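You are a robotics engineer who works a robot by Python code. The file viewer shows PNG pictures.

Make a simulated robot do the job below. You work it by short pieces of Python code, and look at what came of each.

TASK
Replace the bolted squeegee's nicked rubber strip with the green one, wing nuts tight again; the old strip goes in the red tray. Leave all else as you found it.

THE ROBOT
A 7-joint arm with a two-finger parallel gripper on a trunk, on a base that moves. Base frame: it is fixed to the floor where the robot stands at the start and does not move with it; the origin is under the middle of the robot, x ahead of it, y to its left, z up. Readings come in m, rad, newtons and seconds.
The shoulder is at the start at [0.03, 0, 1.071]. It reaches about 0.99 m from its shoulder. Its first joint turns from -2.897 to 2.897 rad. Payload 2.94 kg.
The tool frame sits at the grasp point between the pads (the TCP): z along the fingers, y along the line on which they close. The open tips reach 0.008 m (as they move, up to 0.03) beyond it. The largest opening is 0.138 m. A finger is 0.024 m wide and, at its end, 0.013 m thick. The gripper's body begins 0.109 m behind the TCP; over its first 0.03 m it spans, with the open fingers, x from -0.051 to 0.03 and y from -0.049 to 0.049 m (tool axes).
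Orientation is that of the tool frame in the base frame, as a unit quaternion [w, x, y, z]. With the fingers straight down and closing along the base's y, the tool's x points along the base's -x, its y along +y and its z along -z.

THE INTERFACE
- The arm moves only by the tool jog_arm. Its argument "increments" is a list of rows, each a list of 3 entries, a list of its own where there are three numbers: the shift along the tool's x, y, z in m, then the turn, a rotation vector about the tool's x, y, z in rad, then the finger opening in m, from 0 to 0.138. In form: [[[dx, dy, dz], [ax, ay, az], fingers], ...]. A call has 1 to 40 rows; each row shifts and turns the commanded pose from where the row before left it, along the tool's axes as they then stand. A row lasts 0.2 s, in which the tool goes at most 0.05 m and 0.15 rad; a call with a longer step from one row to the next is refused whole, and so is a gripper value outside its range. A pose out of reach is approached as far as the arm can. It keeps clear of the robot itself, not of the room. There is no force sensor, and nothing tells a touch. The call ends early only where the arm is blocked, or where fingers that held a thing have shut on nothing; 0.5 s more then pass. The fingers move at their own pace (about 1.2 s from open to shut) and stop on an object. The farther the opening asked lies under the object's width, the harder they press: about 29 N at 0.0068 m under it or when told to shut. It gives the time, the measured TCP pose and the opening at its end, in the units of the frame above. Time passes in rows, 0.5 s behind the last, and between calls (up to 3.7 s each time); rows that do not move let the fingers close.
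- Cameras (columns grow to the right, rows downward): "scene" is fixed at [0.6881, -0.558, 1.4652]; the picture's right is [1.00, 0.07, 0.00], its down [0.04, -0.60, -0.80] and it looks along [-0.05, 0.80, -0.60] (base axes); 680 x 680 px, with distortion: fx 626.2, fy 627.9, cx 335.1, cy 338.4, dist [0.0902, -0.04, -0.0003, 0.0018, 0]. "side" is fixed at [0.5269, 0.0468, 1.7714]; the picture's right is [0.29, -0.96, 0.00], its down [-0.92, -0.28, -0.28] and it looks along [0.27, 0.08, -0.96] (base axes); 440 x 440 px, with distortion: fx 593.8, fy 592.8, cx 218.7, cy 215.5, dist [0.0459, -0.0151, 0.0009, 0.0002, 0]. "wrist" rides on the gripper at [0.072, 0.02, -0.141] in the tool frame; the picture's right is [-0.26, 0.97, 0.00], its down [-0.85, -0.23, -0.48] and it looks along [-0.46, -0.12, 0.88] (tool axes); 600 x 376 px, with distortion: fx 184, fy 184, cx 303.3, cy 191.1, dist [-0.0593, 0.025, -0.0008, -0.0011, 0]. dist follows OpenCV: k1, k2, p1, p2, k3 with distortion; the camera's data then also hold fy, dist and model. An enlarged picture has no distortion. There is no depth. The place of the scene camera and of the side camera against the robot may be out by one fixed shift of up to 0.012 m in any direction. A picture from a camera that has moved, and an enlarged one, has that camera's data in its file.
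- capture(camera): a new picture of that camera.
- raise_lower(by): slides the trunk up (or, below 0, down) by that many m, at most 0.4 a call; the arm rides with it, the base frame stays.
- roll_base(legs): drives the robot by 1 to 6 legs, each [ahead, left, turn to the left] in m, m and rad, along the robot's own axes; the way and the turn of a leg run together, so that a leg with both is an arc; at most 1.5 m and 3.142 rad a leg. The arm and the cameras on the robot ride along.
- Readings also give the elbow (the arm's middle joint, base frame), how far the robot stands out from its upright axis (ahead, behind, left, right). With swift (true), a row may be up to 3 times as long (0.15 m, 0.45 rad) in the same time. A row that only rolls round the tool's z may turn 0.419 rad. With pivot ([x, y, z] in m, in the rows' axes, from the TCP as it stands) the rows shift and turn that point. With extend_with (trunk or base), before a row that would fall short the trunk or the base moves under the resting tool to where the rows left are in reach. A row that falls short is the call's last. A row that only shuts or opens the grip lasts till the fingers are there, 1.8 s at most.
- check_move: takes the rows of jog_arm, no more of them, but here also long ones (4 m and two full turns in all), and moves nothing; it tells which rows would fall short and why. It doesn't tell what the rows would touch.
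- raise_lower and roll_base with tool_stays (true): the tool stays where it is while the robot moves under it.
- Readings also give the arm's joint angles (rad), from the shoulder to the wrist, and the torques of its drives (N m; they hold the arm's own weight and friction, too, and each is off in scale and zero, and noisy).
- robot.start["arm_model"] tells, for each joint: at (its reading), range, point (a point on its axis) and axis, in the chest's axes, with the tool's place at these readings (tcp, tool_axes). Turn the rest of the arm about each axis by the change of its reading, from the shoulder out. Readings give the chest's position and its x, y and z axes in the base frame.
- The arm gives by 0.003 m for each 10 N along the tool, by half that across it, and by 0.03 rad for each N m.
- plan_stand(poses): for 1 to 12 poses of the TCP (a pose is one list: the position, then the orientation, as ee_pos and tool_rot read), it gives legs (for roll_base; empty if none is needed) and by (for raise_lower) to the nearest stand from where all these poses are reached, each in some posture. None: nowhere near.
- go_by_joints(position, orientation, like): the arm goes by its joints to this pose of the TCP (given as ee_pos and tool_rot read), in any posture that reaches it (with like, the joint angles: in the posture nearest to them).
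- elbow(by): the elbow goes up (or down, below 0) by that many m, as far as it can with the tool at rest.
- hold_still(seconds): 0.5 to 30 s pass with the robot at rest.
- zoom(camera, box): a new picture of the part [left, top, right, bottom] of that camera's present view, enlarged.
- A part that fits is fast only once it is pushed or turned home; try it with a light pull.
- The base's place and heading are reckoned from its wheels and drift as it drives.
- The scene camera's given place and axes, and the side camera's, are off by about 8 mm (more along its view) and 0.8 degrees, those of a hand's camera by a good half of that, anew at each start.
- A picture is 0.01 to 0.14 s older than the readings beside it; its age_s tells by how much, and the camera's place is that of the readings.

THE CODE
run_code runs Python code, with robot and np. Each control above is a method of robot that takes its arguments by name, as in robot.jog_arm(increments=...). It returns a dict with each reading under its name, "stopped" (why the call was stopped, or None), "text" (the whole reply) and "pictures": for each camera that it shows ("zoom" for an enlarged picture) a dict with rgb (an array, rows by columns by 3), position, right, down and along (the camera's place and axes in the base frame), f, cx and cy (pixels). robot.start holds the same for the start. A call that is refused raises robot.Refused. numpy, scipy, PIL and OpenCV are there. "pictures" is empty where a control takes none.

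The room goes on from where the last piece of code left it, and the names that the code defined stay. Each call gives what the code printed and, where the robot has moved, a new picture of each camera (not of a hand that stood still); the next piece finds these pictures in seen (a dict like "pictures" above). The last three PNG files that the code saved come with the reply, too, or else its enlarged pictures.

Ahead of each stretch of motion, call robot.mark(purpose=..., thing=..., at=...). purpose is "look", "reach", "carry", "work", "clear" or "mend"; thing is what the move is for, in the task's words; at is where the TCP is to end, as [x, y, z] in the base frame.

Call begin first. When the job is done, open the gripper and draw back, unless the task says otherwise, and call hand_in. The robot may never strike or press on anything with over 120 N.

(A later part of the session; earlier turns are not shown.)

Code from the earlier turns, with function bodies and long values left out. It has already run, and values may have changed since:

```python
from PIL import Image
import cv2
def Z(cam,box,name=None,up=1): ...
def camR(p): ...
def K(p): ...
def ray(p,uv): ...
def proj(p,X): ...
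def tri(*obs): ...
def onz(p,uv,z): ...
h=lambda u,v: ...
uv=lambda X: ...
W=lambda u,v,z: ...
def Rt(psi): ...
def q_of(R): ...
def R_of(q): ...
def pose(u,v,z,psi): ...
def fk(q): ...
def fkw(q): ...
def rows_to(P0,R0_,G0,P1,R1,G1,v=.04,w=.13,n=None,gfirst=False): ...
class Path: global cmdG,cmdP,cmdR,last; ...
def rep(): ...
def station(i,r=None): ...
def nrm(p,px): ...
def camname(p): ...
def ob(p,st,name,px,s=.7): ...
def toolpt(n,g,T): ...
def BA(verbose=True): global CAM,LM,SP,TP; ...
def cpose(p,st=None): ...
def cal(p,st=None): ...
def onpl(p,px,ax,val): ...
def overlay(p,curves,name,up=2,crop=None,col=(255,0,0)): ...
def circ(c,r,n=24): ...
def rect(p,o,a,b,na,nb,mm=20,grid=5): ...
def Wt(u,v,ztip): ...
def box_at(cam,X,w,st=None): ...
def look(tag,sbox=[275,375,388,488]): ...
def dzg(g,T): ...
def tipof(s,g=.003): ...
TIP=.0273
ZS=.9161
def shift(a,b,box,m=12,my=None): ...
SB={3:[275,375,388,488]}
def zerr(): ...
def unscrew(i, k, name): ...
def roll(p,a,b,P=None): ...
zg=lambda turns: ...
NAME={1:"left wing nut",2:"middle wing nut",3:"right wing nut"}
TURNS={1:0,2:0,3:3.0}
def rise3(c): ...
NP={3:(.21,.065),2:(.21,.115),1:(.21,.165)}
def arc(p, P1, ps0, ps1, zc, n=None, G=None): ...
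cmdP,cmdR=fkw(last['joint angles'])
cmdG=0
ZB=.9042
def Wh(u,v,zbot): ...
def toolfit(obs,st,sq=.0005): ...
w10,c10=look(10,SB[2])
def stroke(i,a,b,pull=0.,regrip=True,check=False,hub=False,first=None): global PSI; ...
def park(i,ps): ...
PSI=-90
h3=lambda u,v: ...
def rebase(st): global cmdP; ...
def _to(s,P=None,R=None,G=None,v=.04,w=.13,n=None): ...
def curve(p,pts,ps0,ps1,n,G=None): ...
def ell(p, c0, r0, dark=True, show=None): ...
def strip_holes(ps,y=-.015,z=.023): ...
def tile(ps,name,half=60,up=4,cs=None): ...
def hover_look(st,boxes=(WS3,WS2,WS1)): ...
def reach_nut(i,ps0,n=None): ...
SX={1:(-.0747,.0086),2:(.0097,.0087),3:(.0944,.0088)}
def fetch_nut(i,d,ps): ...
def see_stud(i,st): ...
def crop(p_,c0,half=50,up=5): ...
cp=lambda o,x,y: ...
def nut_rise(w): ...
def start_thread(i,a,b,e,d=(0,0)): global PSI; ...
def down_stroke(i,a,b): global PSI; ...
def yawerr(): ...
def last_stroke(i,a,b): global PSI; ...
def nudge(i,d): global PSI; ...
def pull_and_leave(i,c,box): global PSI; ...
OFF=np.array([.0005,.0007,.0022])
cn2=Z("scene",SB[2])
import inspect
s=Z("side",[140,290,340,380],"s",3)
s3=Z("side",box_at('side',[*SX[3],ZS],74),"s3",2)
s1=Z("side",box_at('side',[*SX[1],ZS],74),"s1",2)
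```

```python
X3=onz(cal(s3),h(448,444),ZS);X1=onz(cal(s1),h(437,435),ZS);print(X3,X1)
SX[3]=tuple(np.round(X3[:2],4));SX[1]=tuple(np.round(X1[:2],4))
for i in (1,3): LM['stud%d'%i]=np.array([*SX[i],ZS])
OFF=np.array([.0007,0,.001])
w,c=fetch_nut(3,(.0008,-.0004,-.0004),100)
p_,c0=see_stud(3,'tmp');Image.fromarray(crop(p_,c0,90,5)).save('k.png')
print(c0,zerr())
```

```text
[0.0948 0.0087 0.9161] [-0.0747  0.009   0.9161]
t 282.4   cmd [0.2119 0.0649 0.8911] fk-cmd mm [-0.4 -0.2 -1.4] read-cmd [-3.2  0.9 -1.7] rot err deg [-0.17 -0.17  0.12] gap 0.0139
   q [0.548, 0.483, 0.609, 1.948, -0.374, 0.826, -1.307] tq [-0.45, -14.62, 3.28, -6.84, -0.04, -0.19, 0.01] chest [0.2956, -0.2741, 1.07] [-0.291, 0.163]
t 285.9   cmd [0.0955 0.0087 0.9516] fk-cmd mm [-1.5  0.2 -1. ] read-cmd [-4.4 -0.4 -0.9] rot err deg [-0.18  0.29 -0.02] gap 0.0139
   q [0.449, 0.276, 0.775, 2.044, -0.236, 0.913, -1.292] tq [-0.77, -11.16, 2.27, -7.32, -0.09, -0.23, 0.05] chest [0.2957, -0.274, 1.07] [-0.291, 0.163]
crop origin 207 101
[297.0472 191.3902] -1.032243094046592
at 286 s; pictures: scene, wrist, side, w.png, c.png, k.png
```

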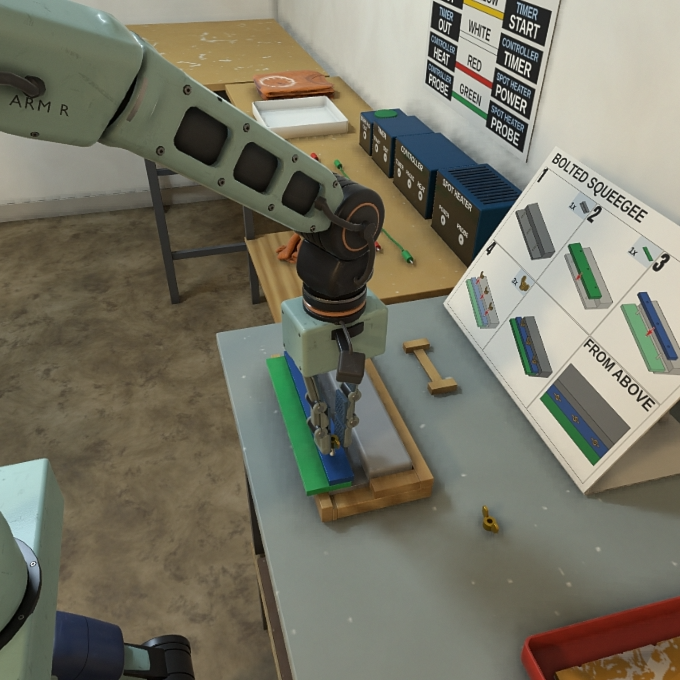

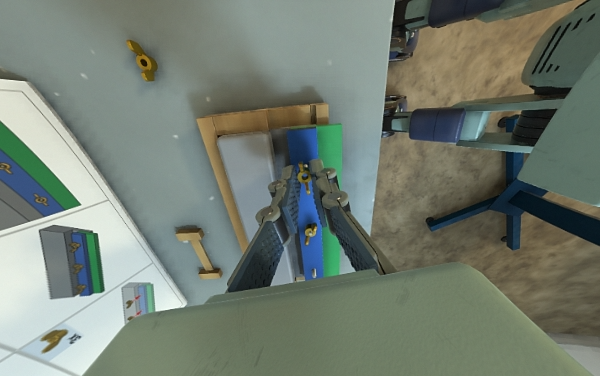

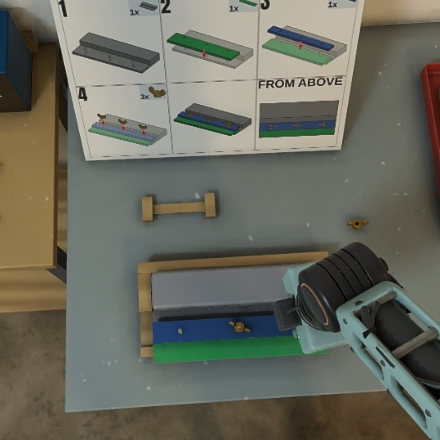

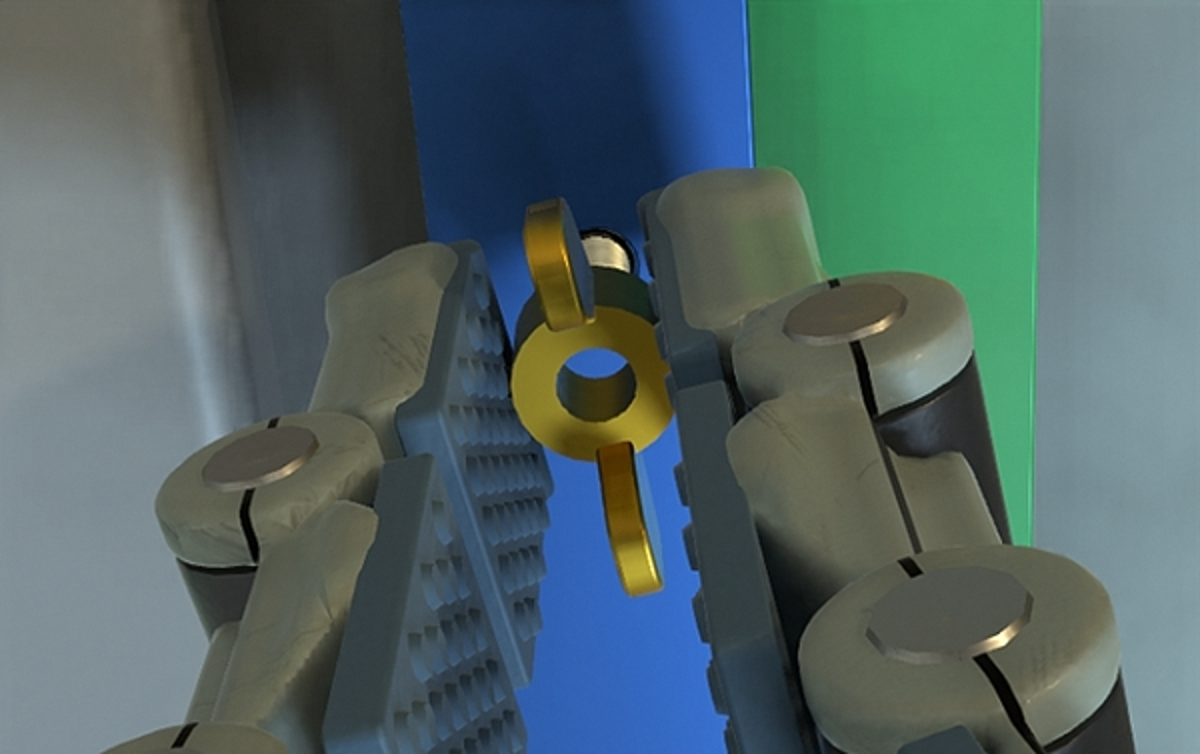

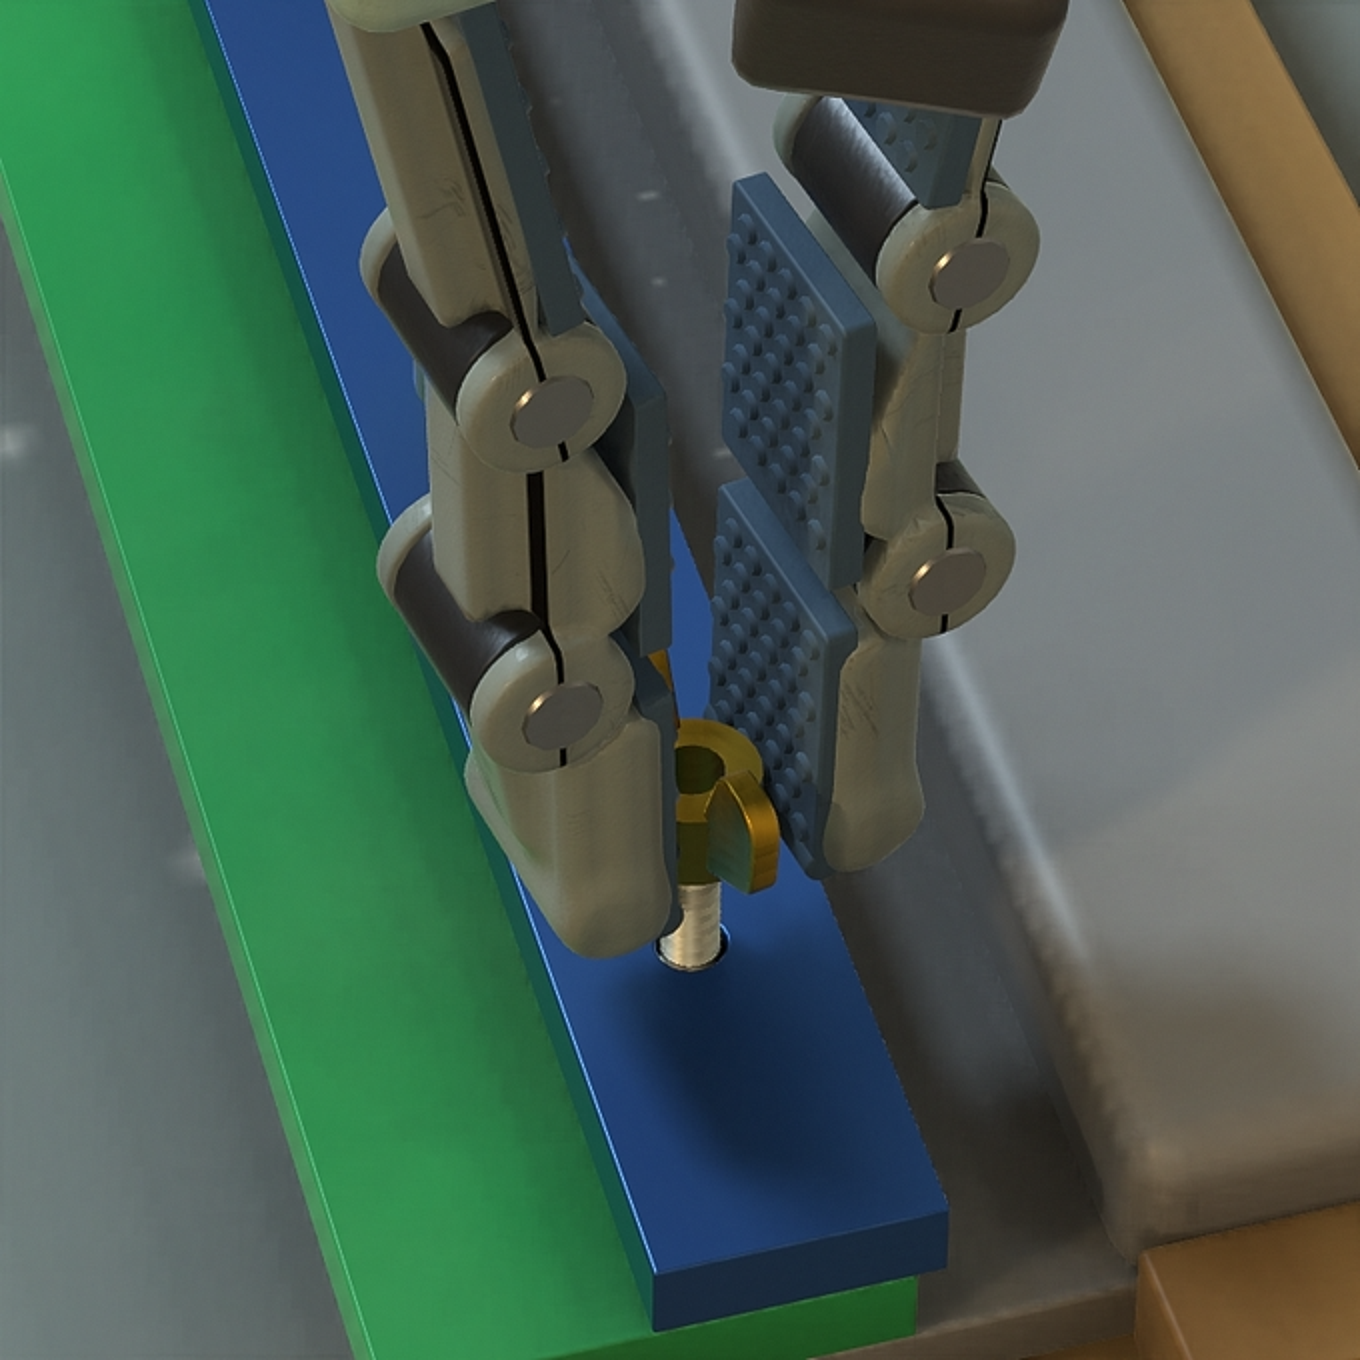

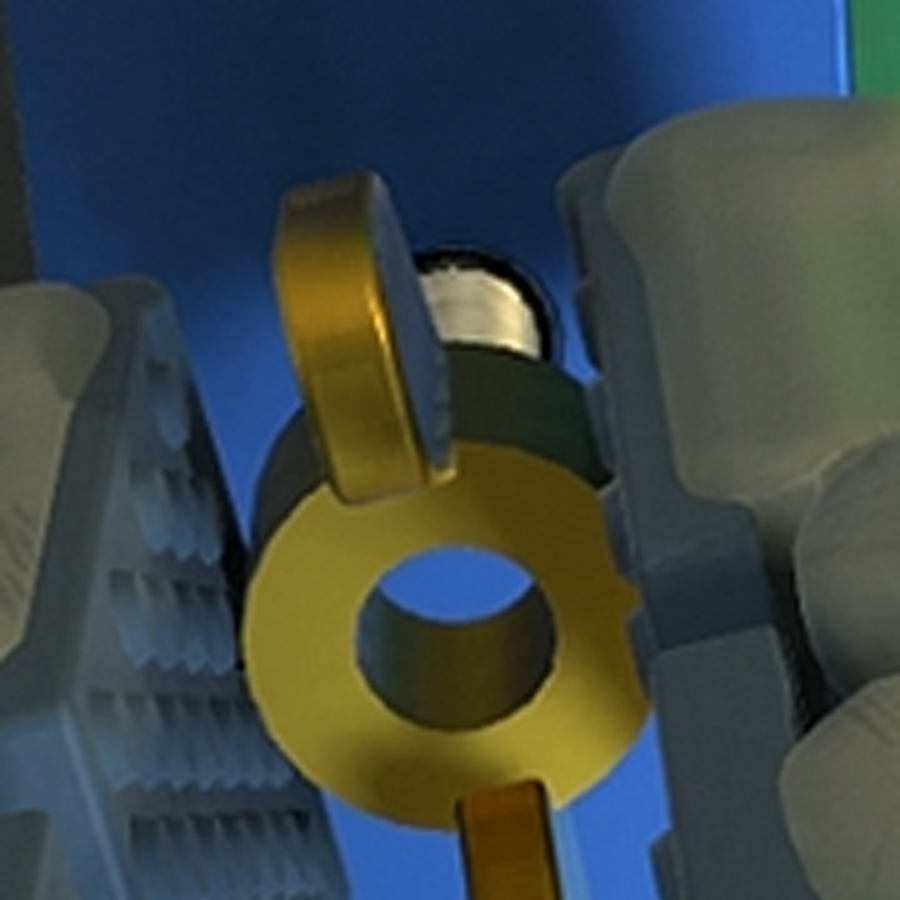

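```python
toolfit([(c,('A',1,1),h(563,716)),(c,('A',1,-1),h(949,582)),(c,('B',1,1),h(552,411)),(c,('B',1,-1),h(969,275))],'tmp')
N=tri((cal(c),h(692,771)),(cal(w,'tmp'),h(596,385)));print('nut',N,SX[3])
print('hole',tri((cal(c),h(693,942)),(cal(w,'tmp'),h(603,259))), onz(cal(c),h(693,942),ZB),onz(cal(w,'tmp'),h(603,259),ZB))
def circ(im,A,X,r,col,up,o=(0,0)):
    t=np.linspace(0,2*np.pi,60);P=np.array([proj(A,np.array(X)+[r*np.cos(a),r*np.sin(a),0])[0] for a in t])
    cv2.polylines(im,[np.round(((P-o+.5)*up-.5)*16).astype(np.int32)],False,col,1,cv2.LINE_AA,4)
def overlay(i,N,w,c):
    ims=[]
    for pic,A in((c,cal(c)),(w,cal(w,'tmp'))):
        c0=proj(A,np.array([*SX[i],ZS+.002]))[0];o=(np.array(c0)-85).astype(int)
        im=cv2.resize(pic['rgb'][o[1]:o[1]+170,o[0]:o[0]+170],None,fx=5,fy=5,interpolation=cv2.INTER_CUBIC)
        circ(im,A,N,.0033,(255,0,0),5,o);circ(im,A,N,.007,(255,0,0),5,o);circ(im,A,N-[0,0,.0097],.007,(255,0,255),5,o)
        circ(im,A,[*SX[i],ZB],.003,(0,255,0),5,o);circ(im,A,[*SX[i],ZS],.003,(0,255,0),5,o)
        ims.append(im)
    Image.fromarray(np.hstack(ims)).save('k.png')
overlay(3,N[0],w,c)
```

```text
cost 5.9 tcp [0.094  0.0093 0.9498] tcp-cmd mm [-1.5082  0.5878 -1.8505] tip-cmd [-1.6541  0.488 ] squeegee shift [0. 0.] z axis [-0.0054 -0.0037 -1.    ]
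nut (array([0.093 , 0.0092, 0.9268]), [0.0, 0.0]) (np.float64(0.0948), np.float64(0.0087))
hole (array([0.0958, 0.0084, 0.9054]), [0.0003, 0.0003]) [0.0949 0.0089 0.9042] [0.0952 0.0081 0.9042]
at 286 s; pictures: k.png
```

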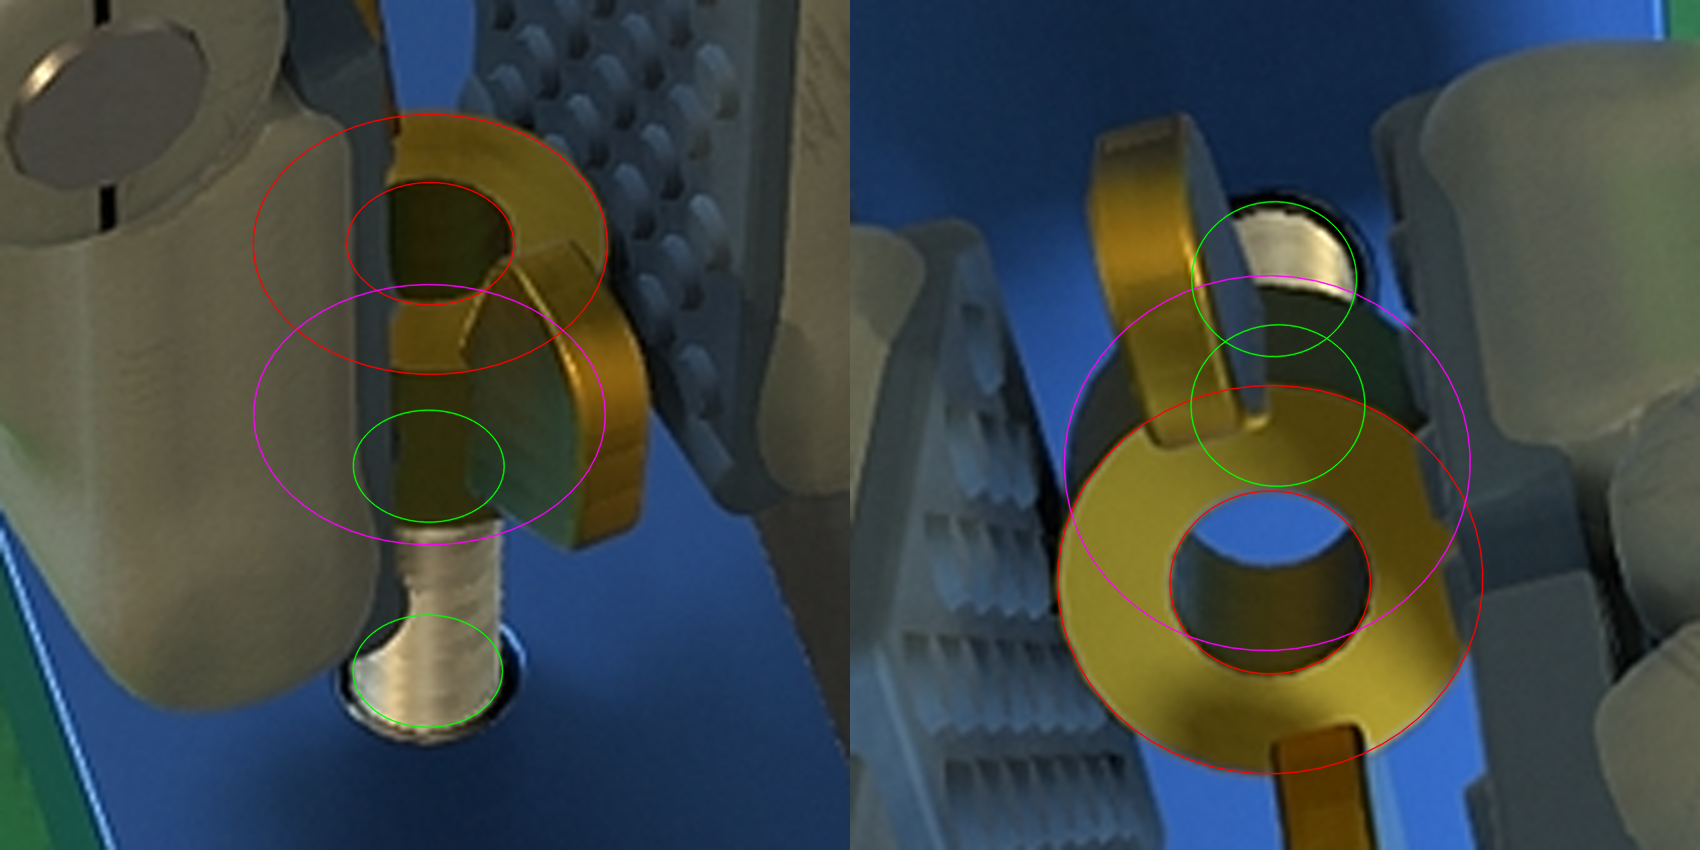

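```python
Path().by(.0011,-.0005,-.002,n=1).by(dz=-.004,n=4).by(dz=-.0062,n=4).go("work",NAME[3])
w,c=look('tmp',SB[3]);print(zerr())
```

```text
t 287.9   cmd [0.0966 0.0082 0.9394] fk-cmd mm [-1.4  0.9  0.1] read-cmd [-4.3  0.1 -0.3] rot err deg [-0.1   0.25  0.05] gap 0.0139
   q [0.438, 0.295, 0.763, 2.059, -0.257, 0.883, -1.278] tq [-0.74, -8.8, 1.98, -5.91, -0.11, -0.11, 0.03] chest [0.2953, -0.2743, 1.0701] [-0.291, 0.163]
0.07908573189419066
at 288 s; pictures: scene, wrist, side, w.png, c.png
```

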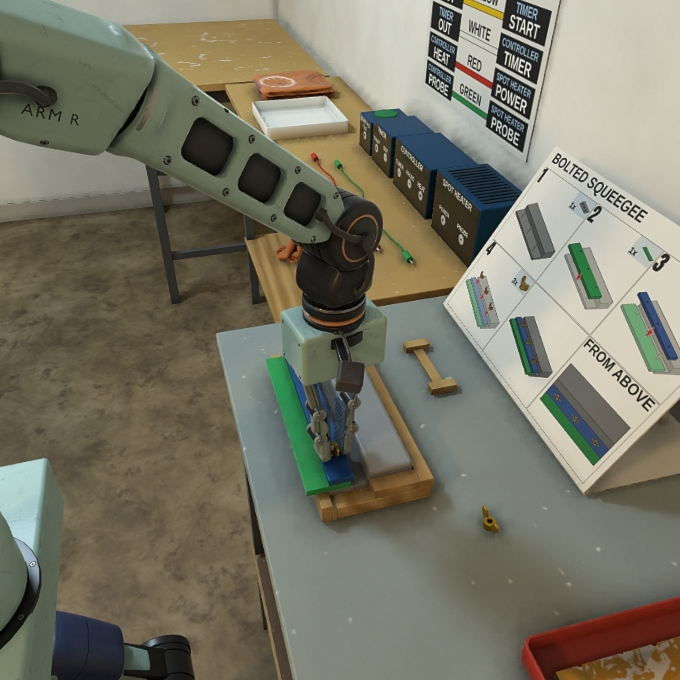

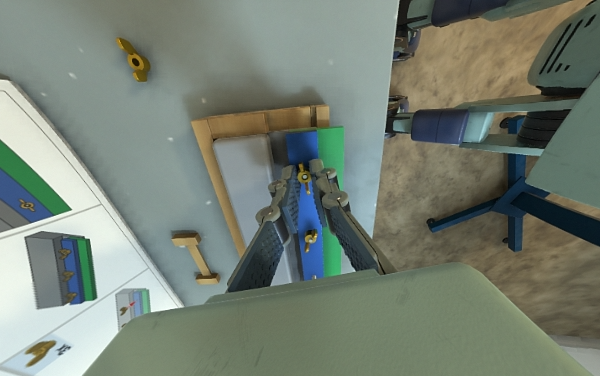

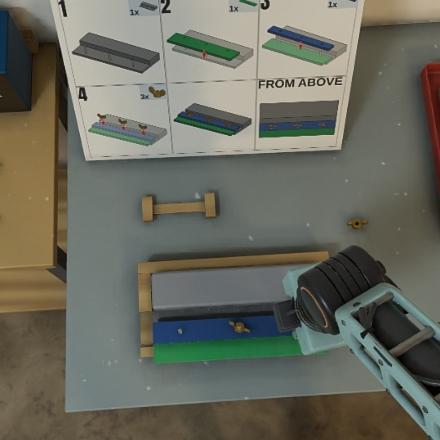

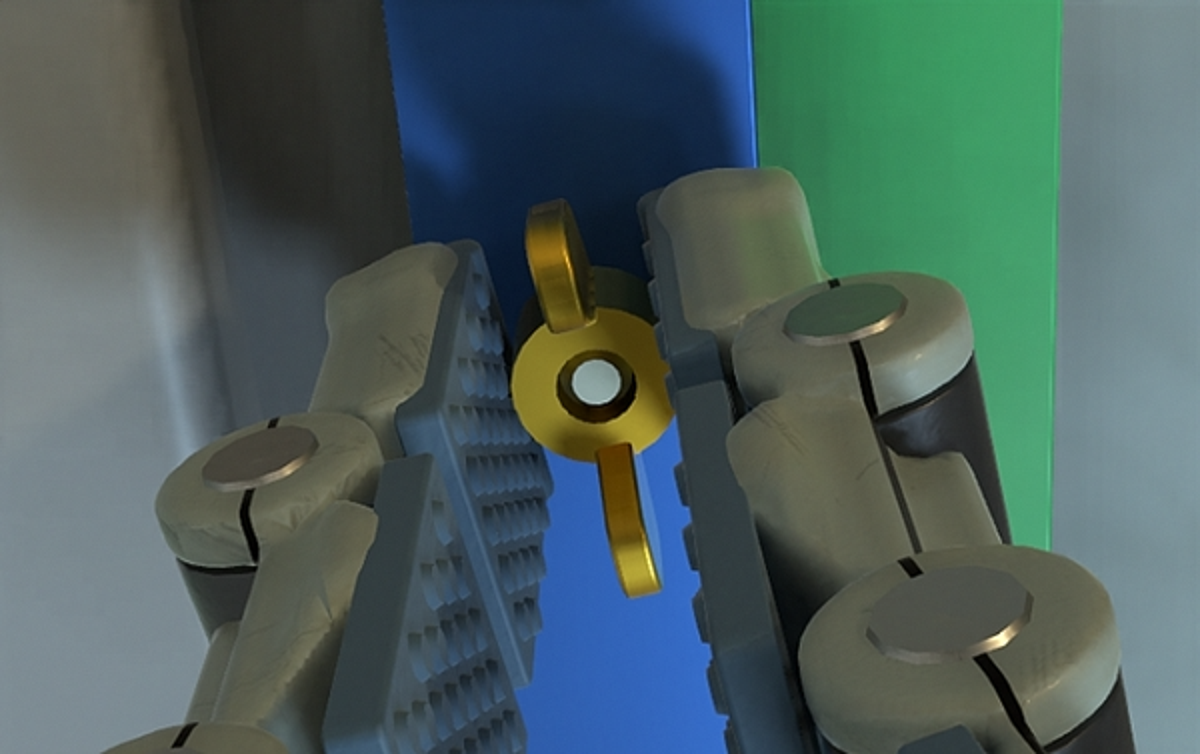

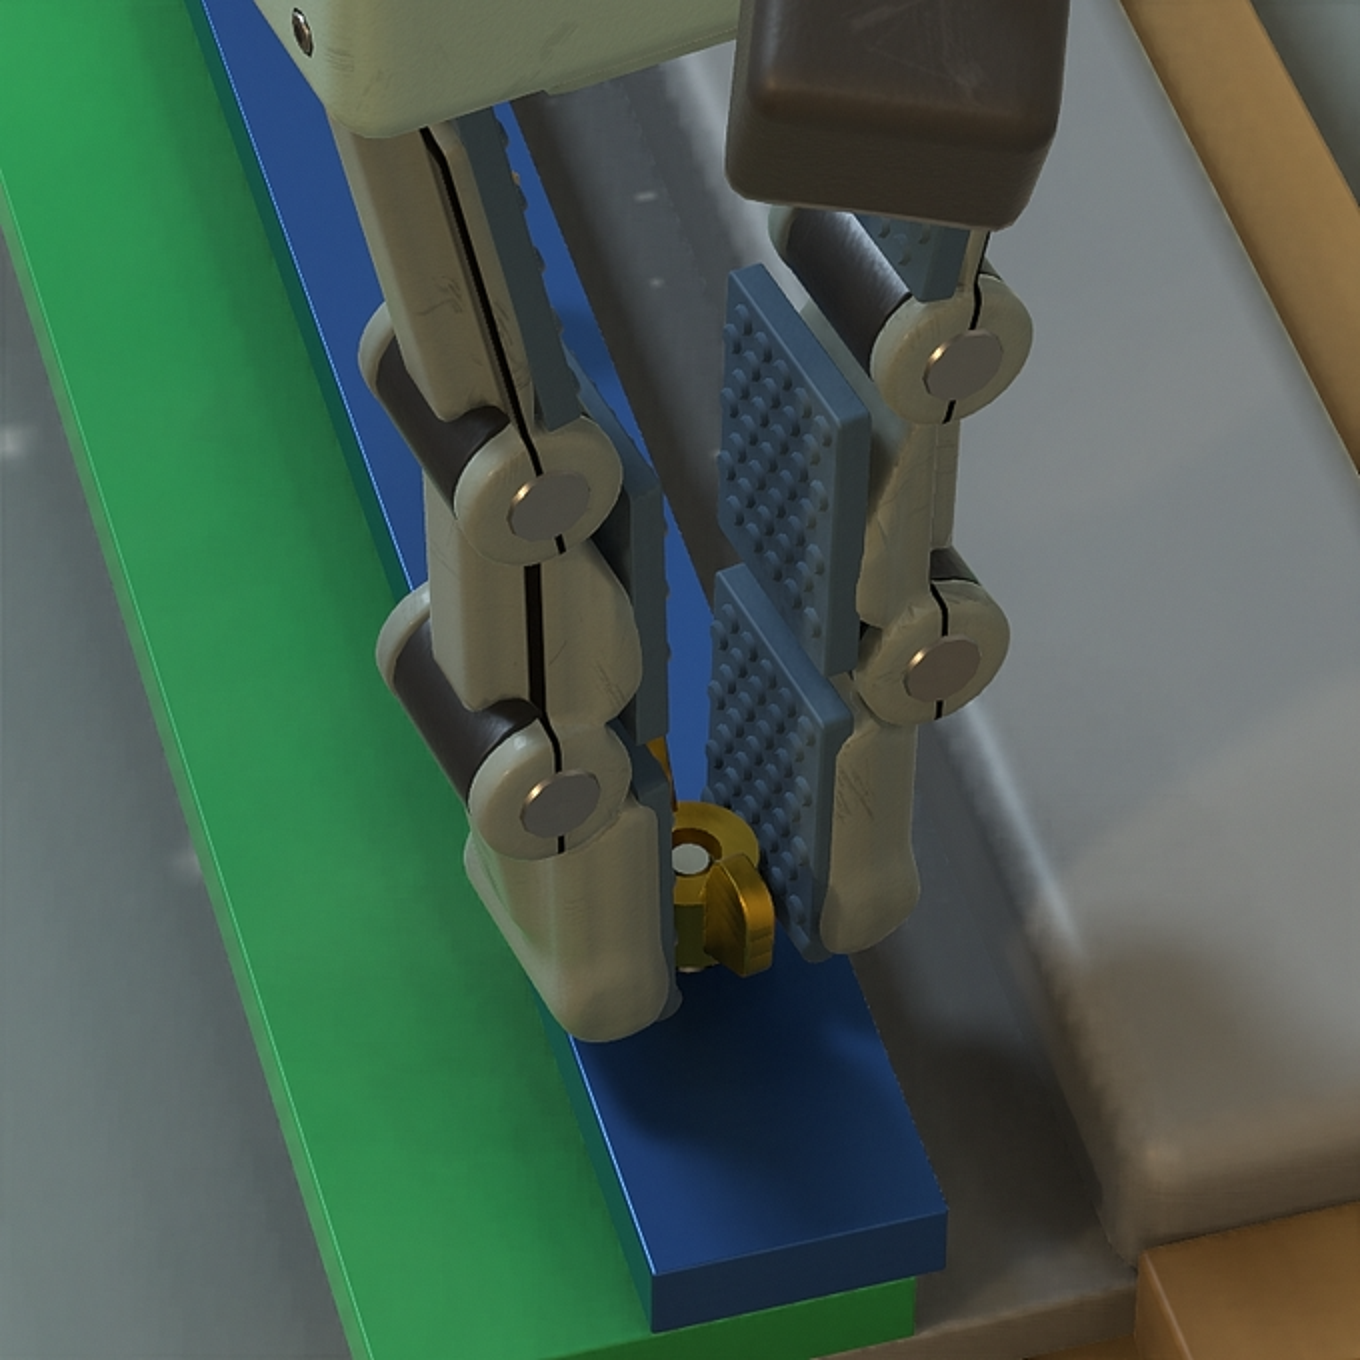

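```python
cA=c;wA=w
p=Path();roll(p,100,-150);roll(p,-150,188);print(robot.check_move(increments=p.rows)['text'])
r=robot.check_move(increments=p.rows);assert 'every row' in r['text']
print(start_thread(3,100,-150,e=0.,d=(-.0003,.0003)))
w,c=look('tmp',SB[3]);print(zerr(),TURNS)
```

```text
every row is in reach
t 291.2   cmd [0.0963 0.0084 0.9387] fk-cmd mm [-2.   0.8  0.5] read-cmd [-5.1 -0.7 -1.3] rot err deg [0.06 0.41 0.07] gap 0.0139
   q [-0.183, 0.223, 0.054, 2.061, -0.007, 0.855, 2.857] tq [0.35, -10.24, 0.23, -5.71, -0.22, 0.16, 0.01] chest [0.2955, -0.2741, 1.07] [-0.291, 0.163]
[0.0963 0.0085 0.9394]
0.5353522518753984 {1: 4.222222222222222, 2: -0.10833333333333257, 3: 3.3055555555555554}
at 291 s; pictures: scene, wrist, side, w.png, c.png
```

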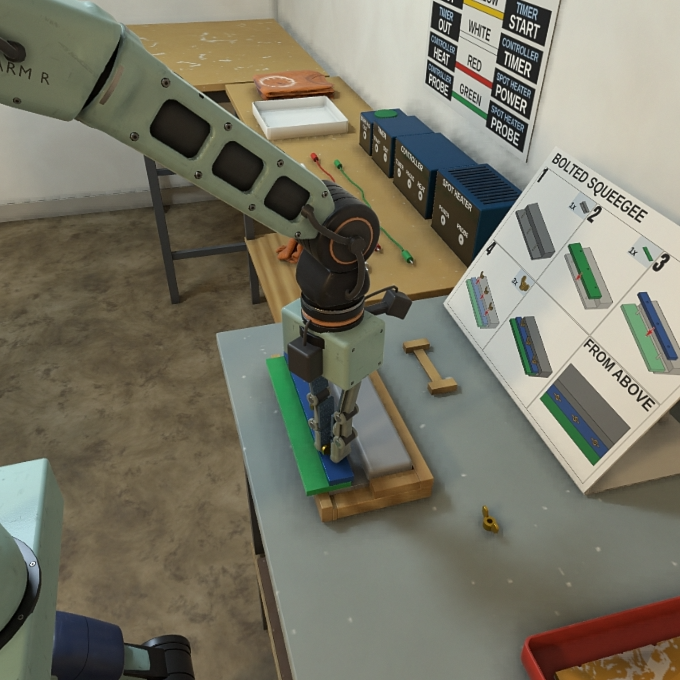

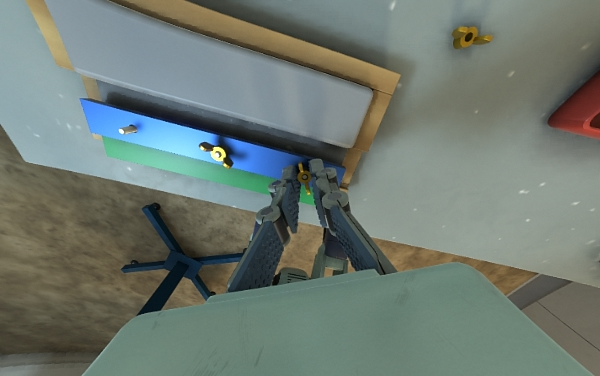

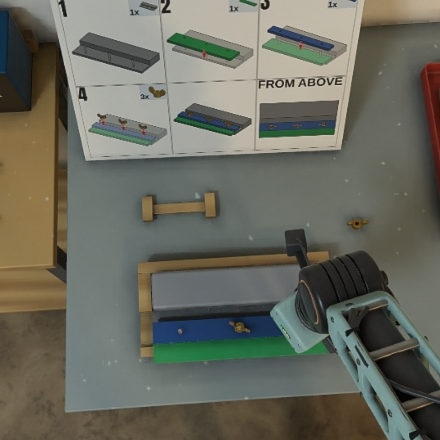

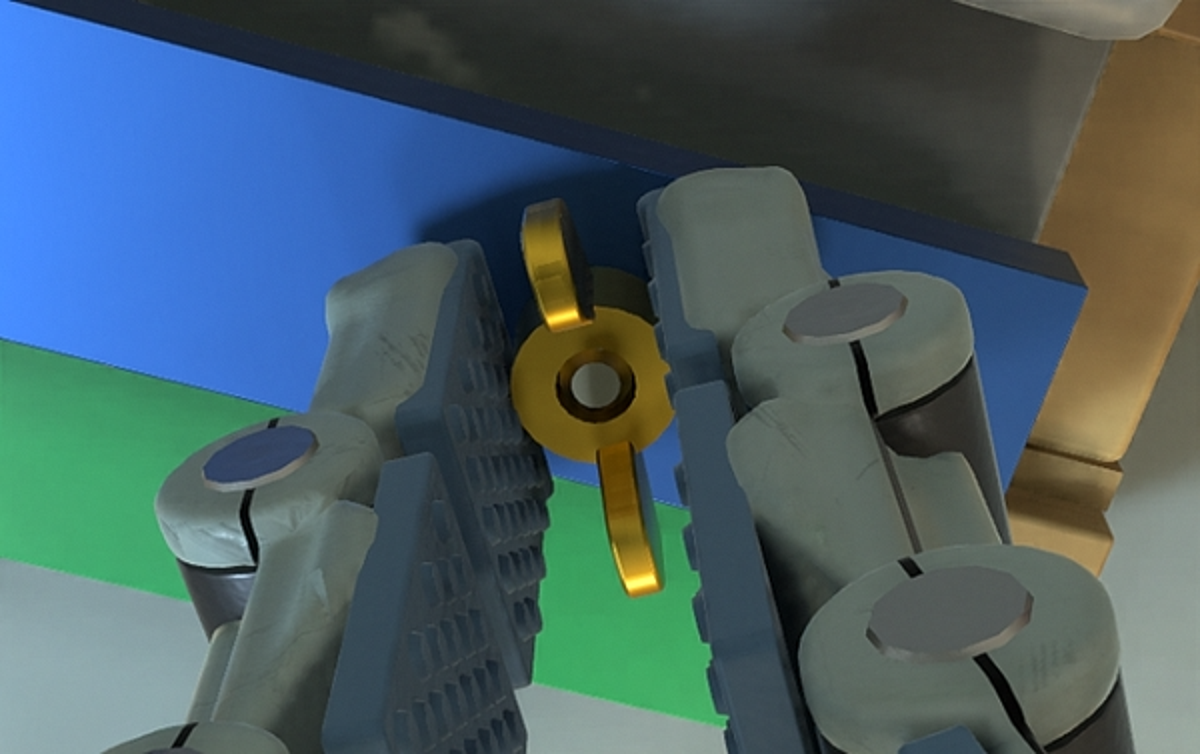

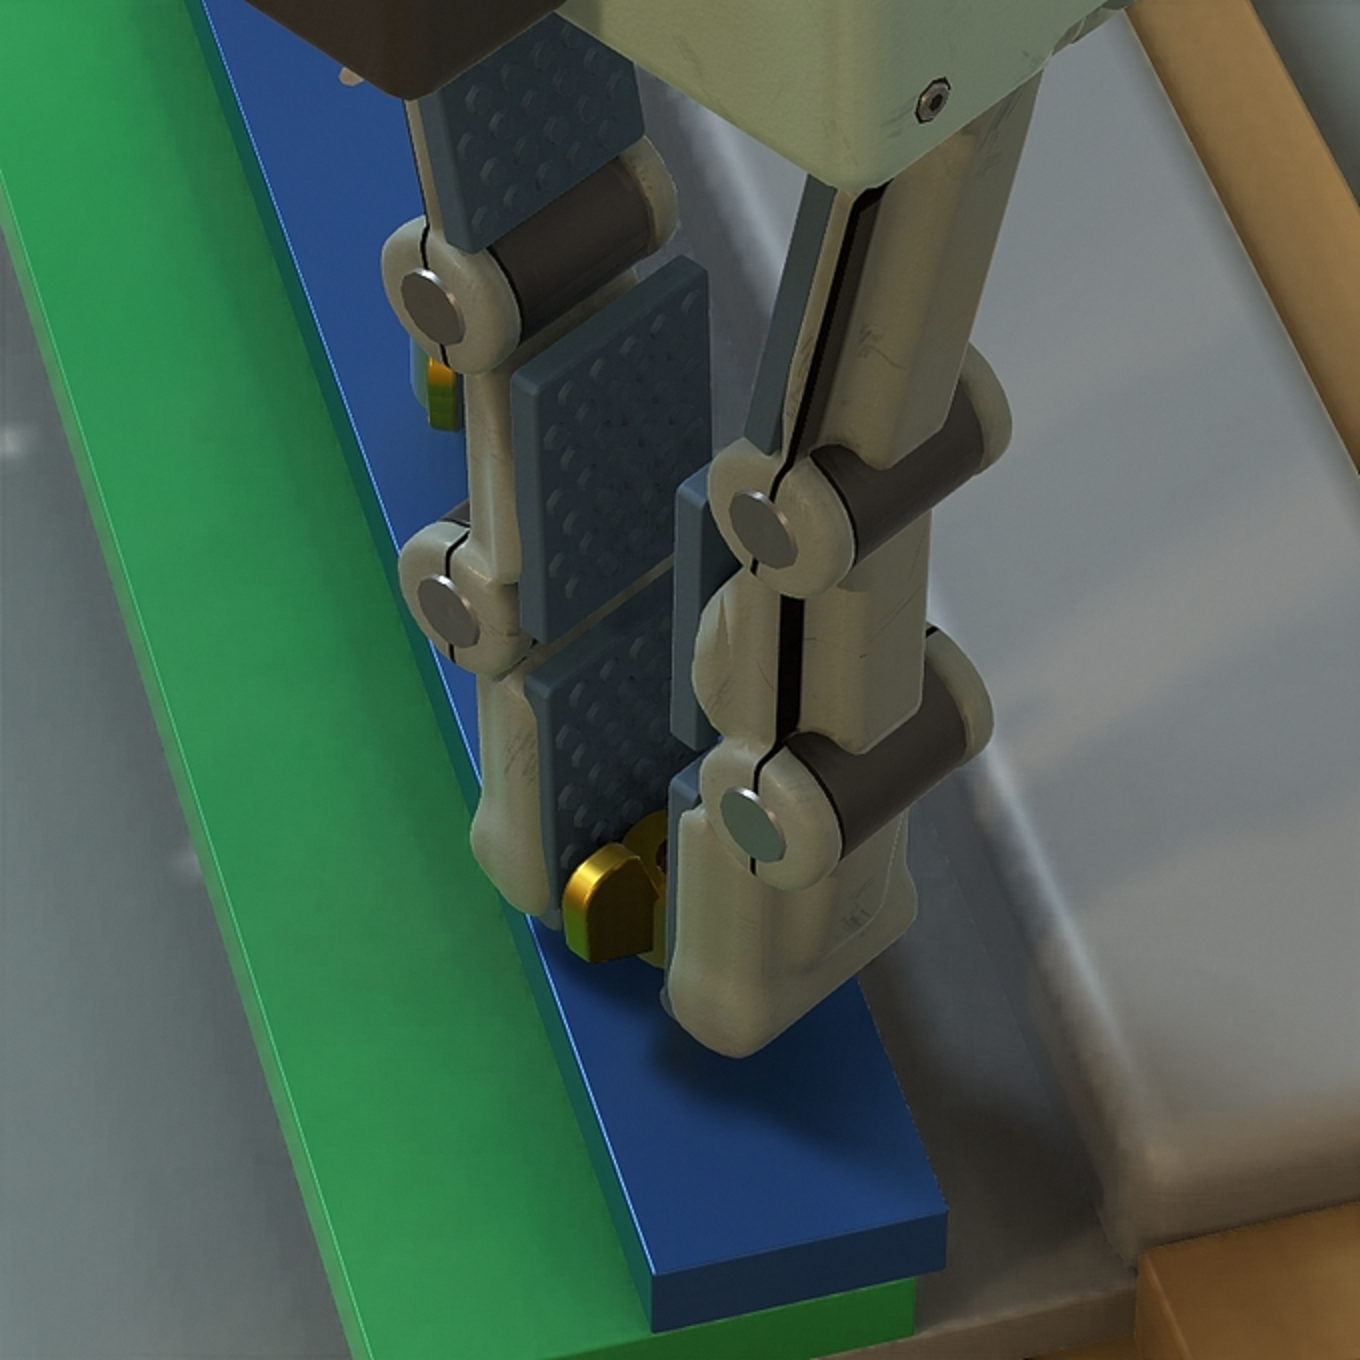

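```python
OFF=np.array([.0014,-.0004,.0014])
down_stroke(3,192,-146)
w,c=look('tmp',SB[3]);print(zerr(),TURNS)
```

```text
t 299.3   cmd [0.0962 0.0083 0.9461] fk-cmd mm [-1.7  0.3 -1.4] read-cmd [-5.6 -0.4 -0.3] rot err deg [-0.06  0.17 -0.16] gap 0.003
   q [-0.143, 0.215, 0.101, 2.054, -0.024, 0.874, 2.808] tq [-0.26, -11.56, 0.35, -6.64, -0.13, -0.14, 0.07] chest [0.2954, -0.2741, 1.0707] [-0.291, 0.163]
turns left 2.3166666666666664
-1.3729832213768 {1: 4.222222222222222, 2: -0.10833333333333257, 3: 2.3166666666666664}
at 299 s; pictures: scene, wrist, side, w.png, c.png
```

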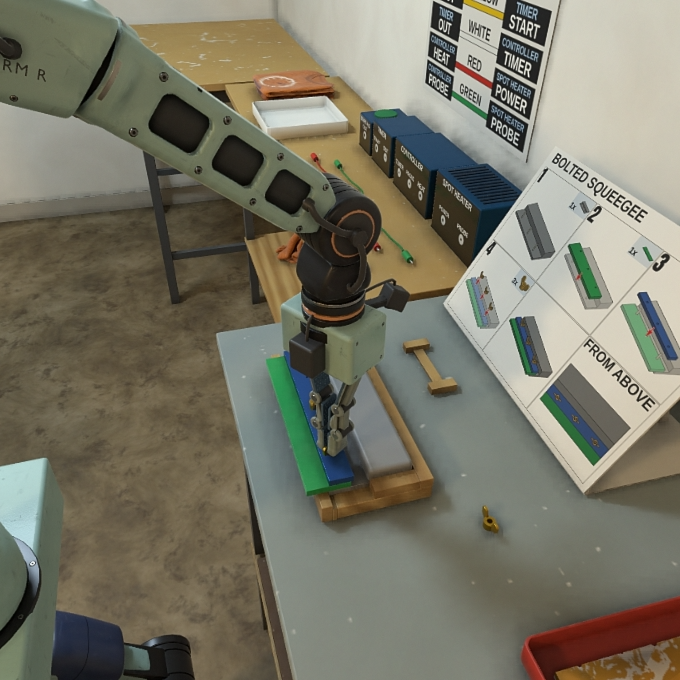

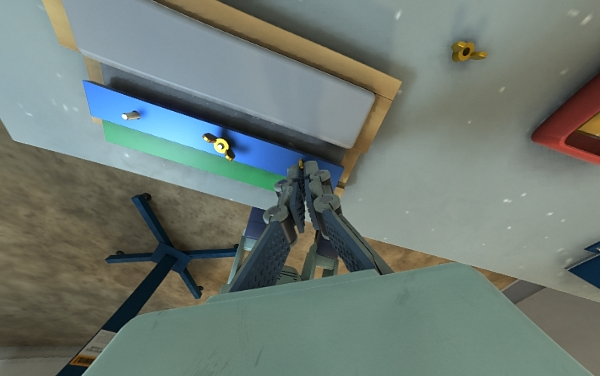

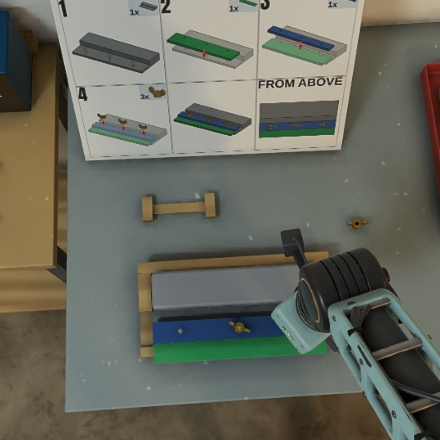

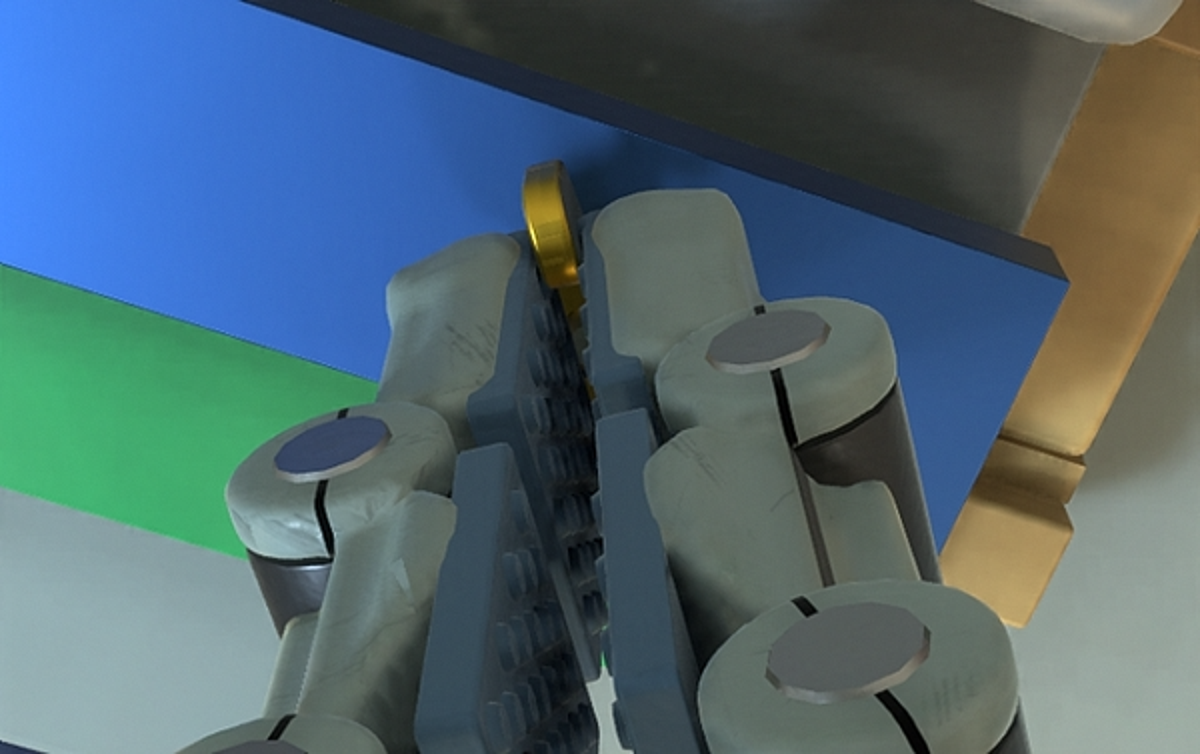

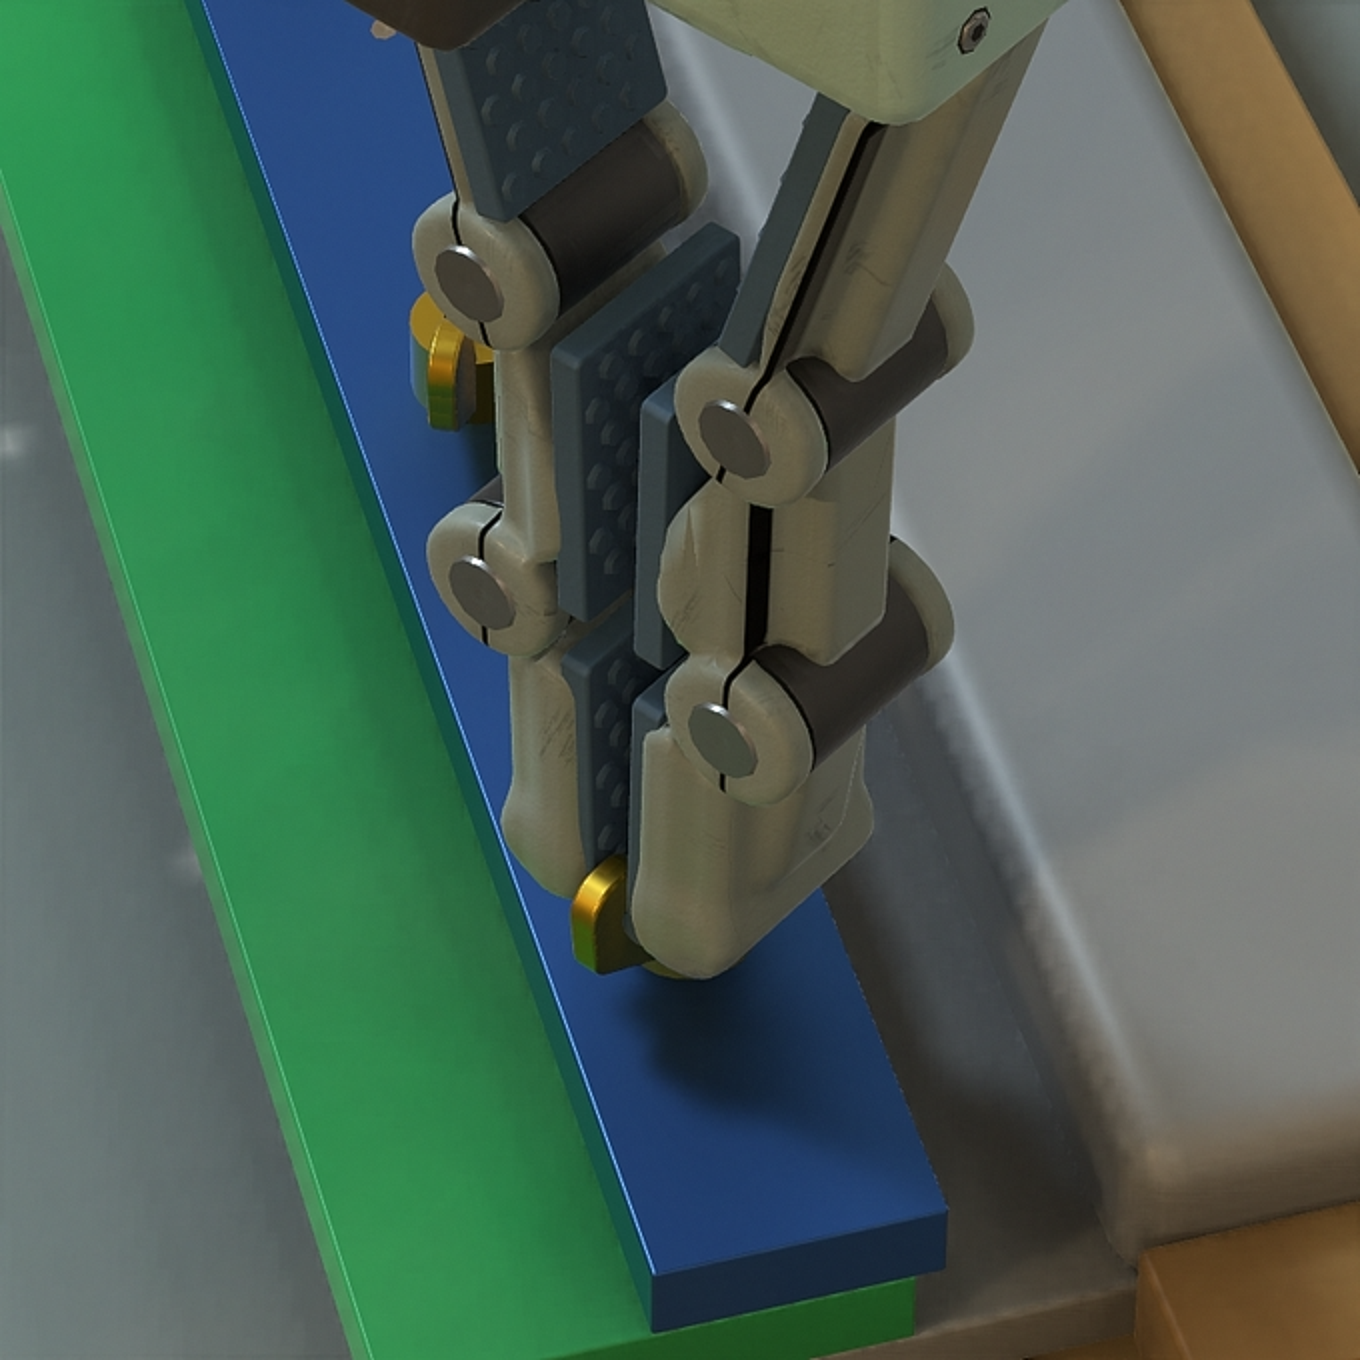

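```python
for k in range(2):
    c0_=c
    down_stroke(3,192,-146)
    w,c=look('tmp',SB[3]);a=shift(c0_['rgb'],c['rgb'],(283,450,308,492));print('sunk px',a,zerr())
    assert a[0][1]>2
```

```text
t 307.6   cmd [0.0962 0.0083 0.9453] fk-cmd mm [-1.5  0.3 -0.7] read-cmd [-4.  -0.7 -0.5] rot err deg [-0.09  0.15 -0.1 ] gap 0.003
   q [-0.166, 0.215, 0.075, 2.054, -0.017, 0.874, 2.8] tq [0.24, -11.08, -0.01, -7.75, -0.26, -0.57, 0.09] chest [0.2953, -0.2741, 1.07] [-0.291, 0.163]
turns left 1.3166666666666667
sunk px (array([0.75, 3.75]), 1.0) -0.7485241997862158
t 315.9   cmd [0.0962 0.0083 0.9453] fk-cmd mm [-1.6  0.5 -1.1] read-cmd [-4.  -0.5 -0.8] rot err deg [0.21 0.11 0.04] gap 0.003
   q [-0.169, 0.213, 0.073, 2.058, -0.019, 0.867, 2.8] tq [0.22, -11.49, -0.36, -5.84, -0.34, 0.09, 0.06] chest [0.2956, -0.2739, 1.0708] [-0.291, 0.163]
turns left 0.31666666666666665
sunk px (array([-0.75,  3.75]), 0.99) -1.121213380731012
at 316 s; pictures: scene, wrist, side, w.png, c.png
```

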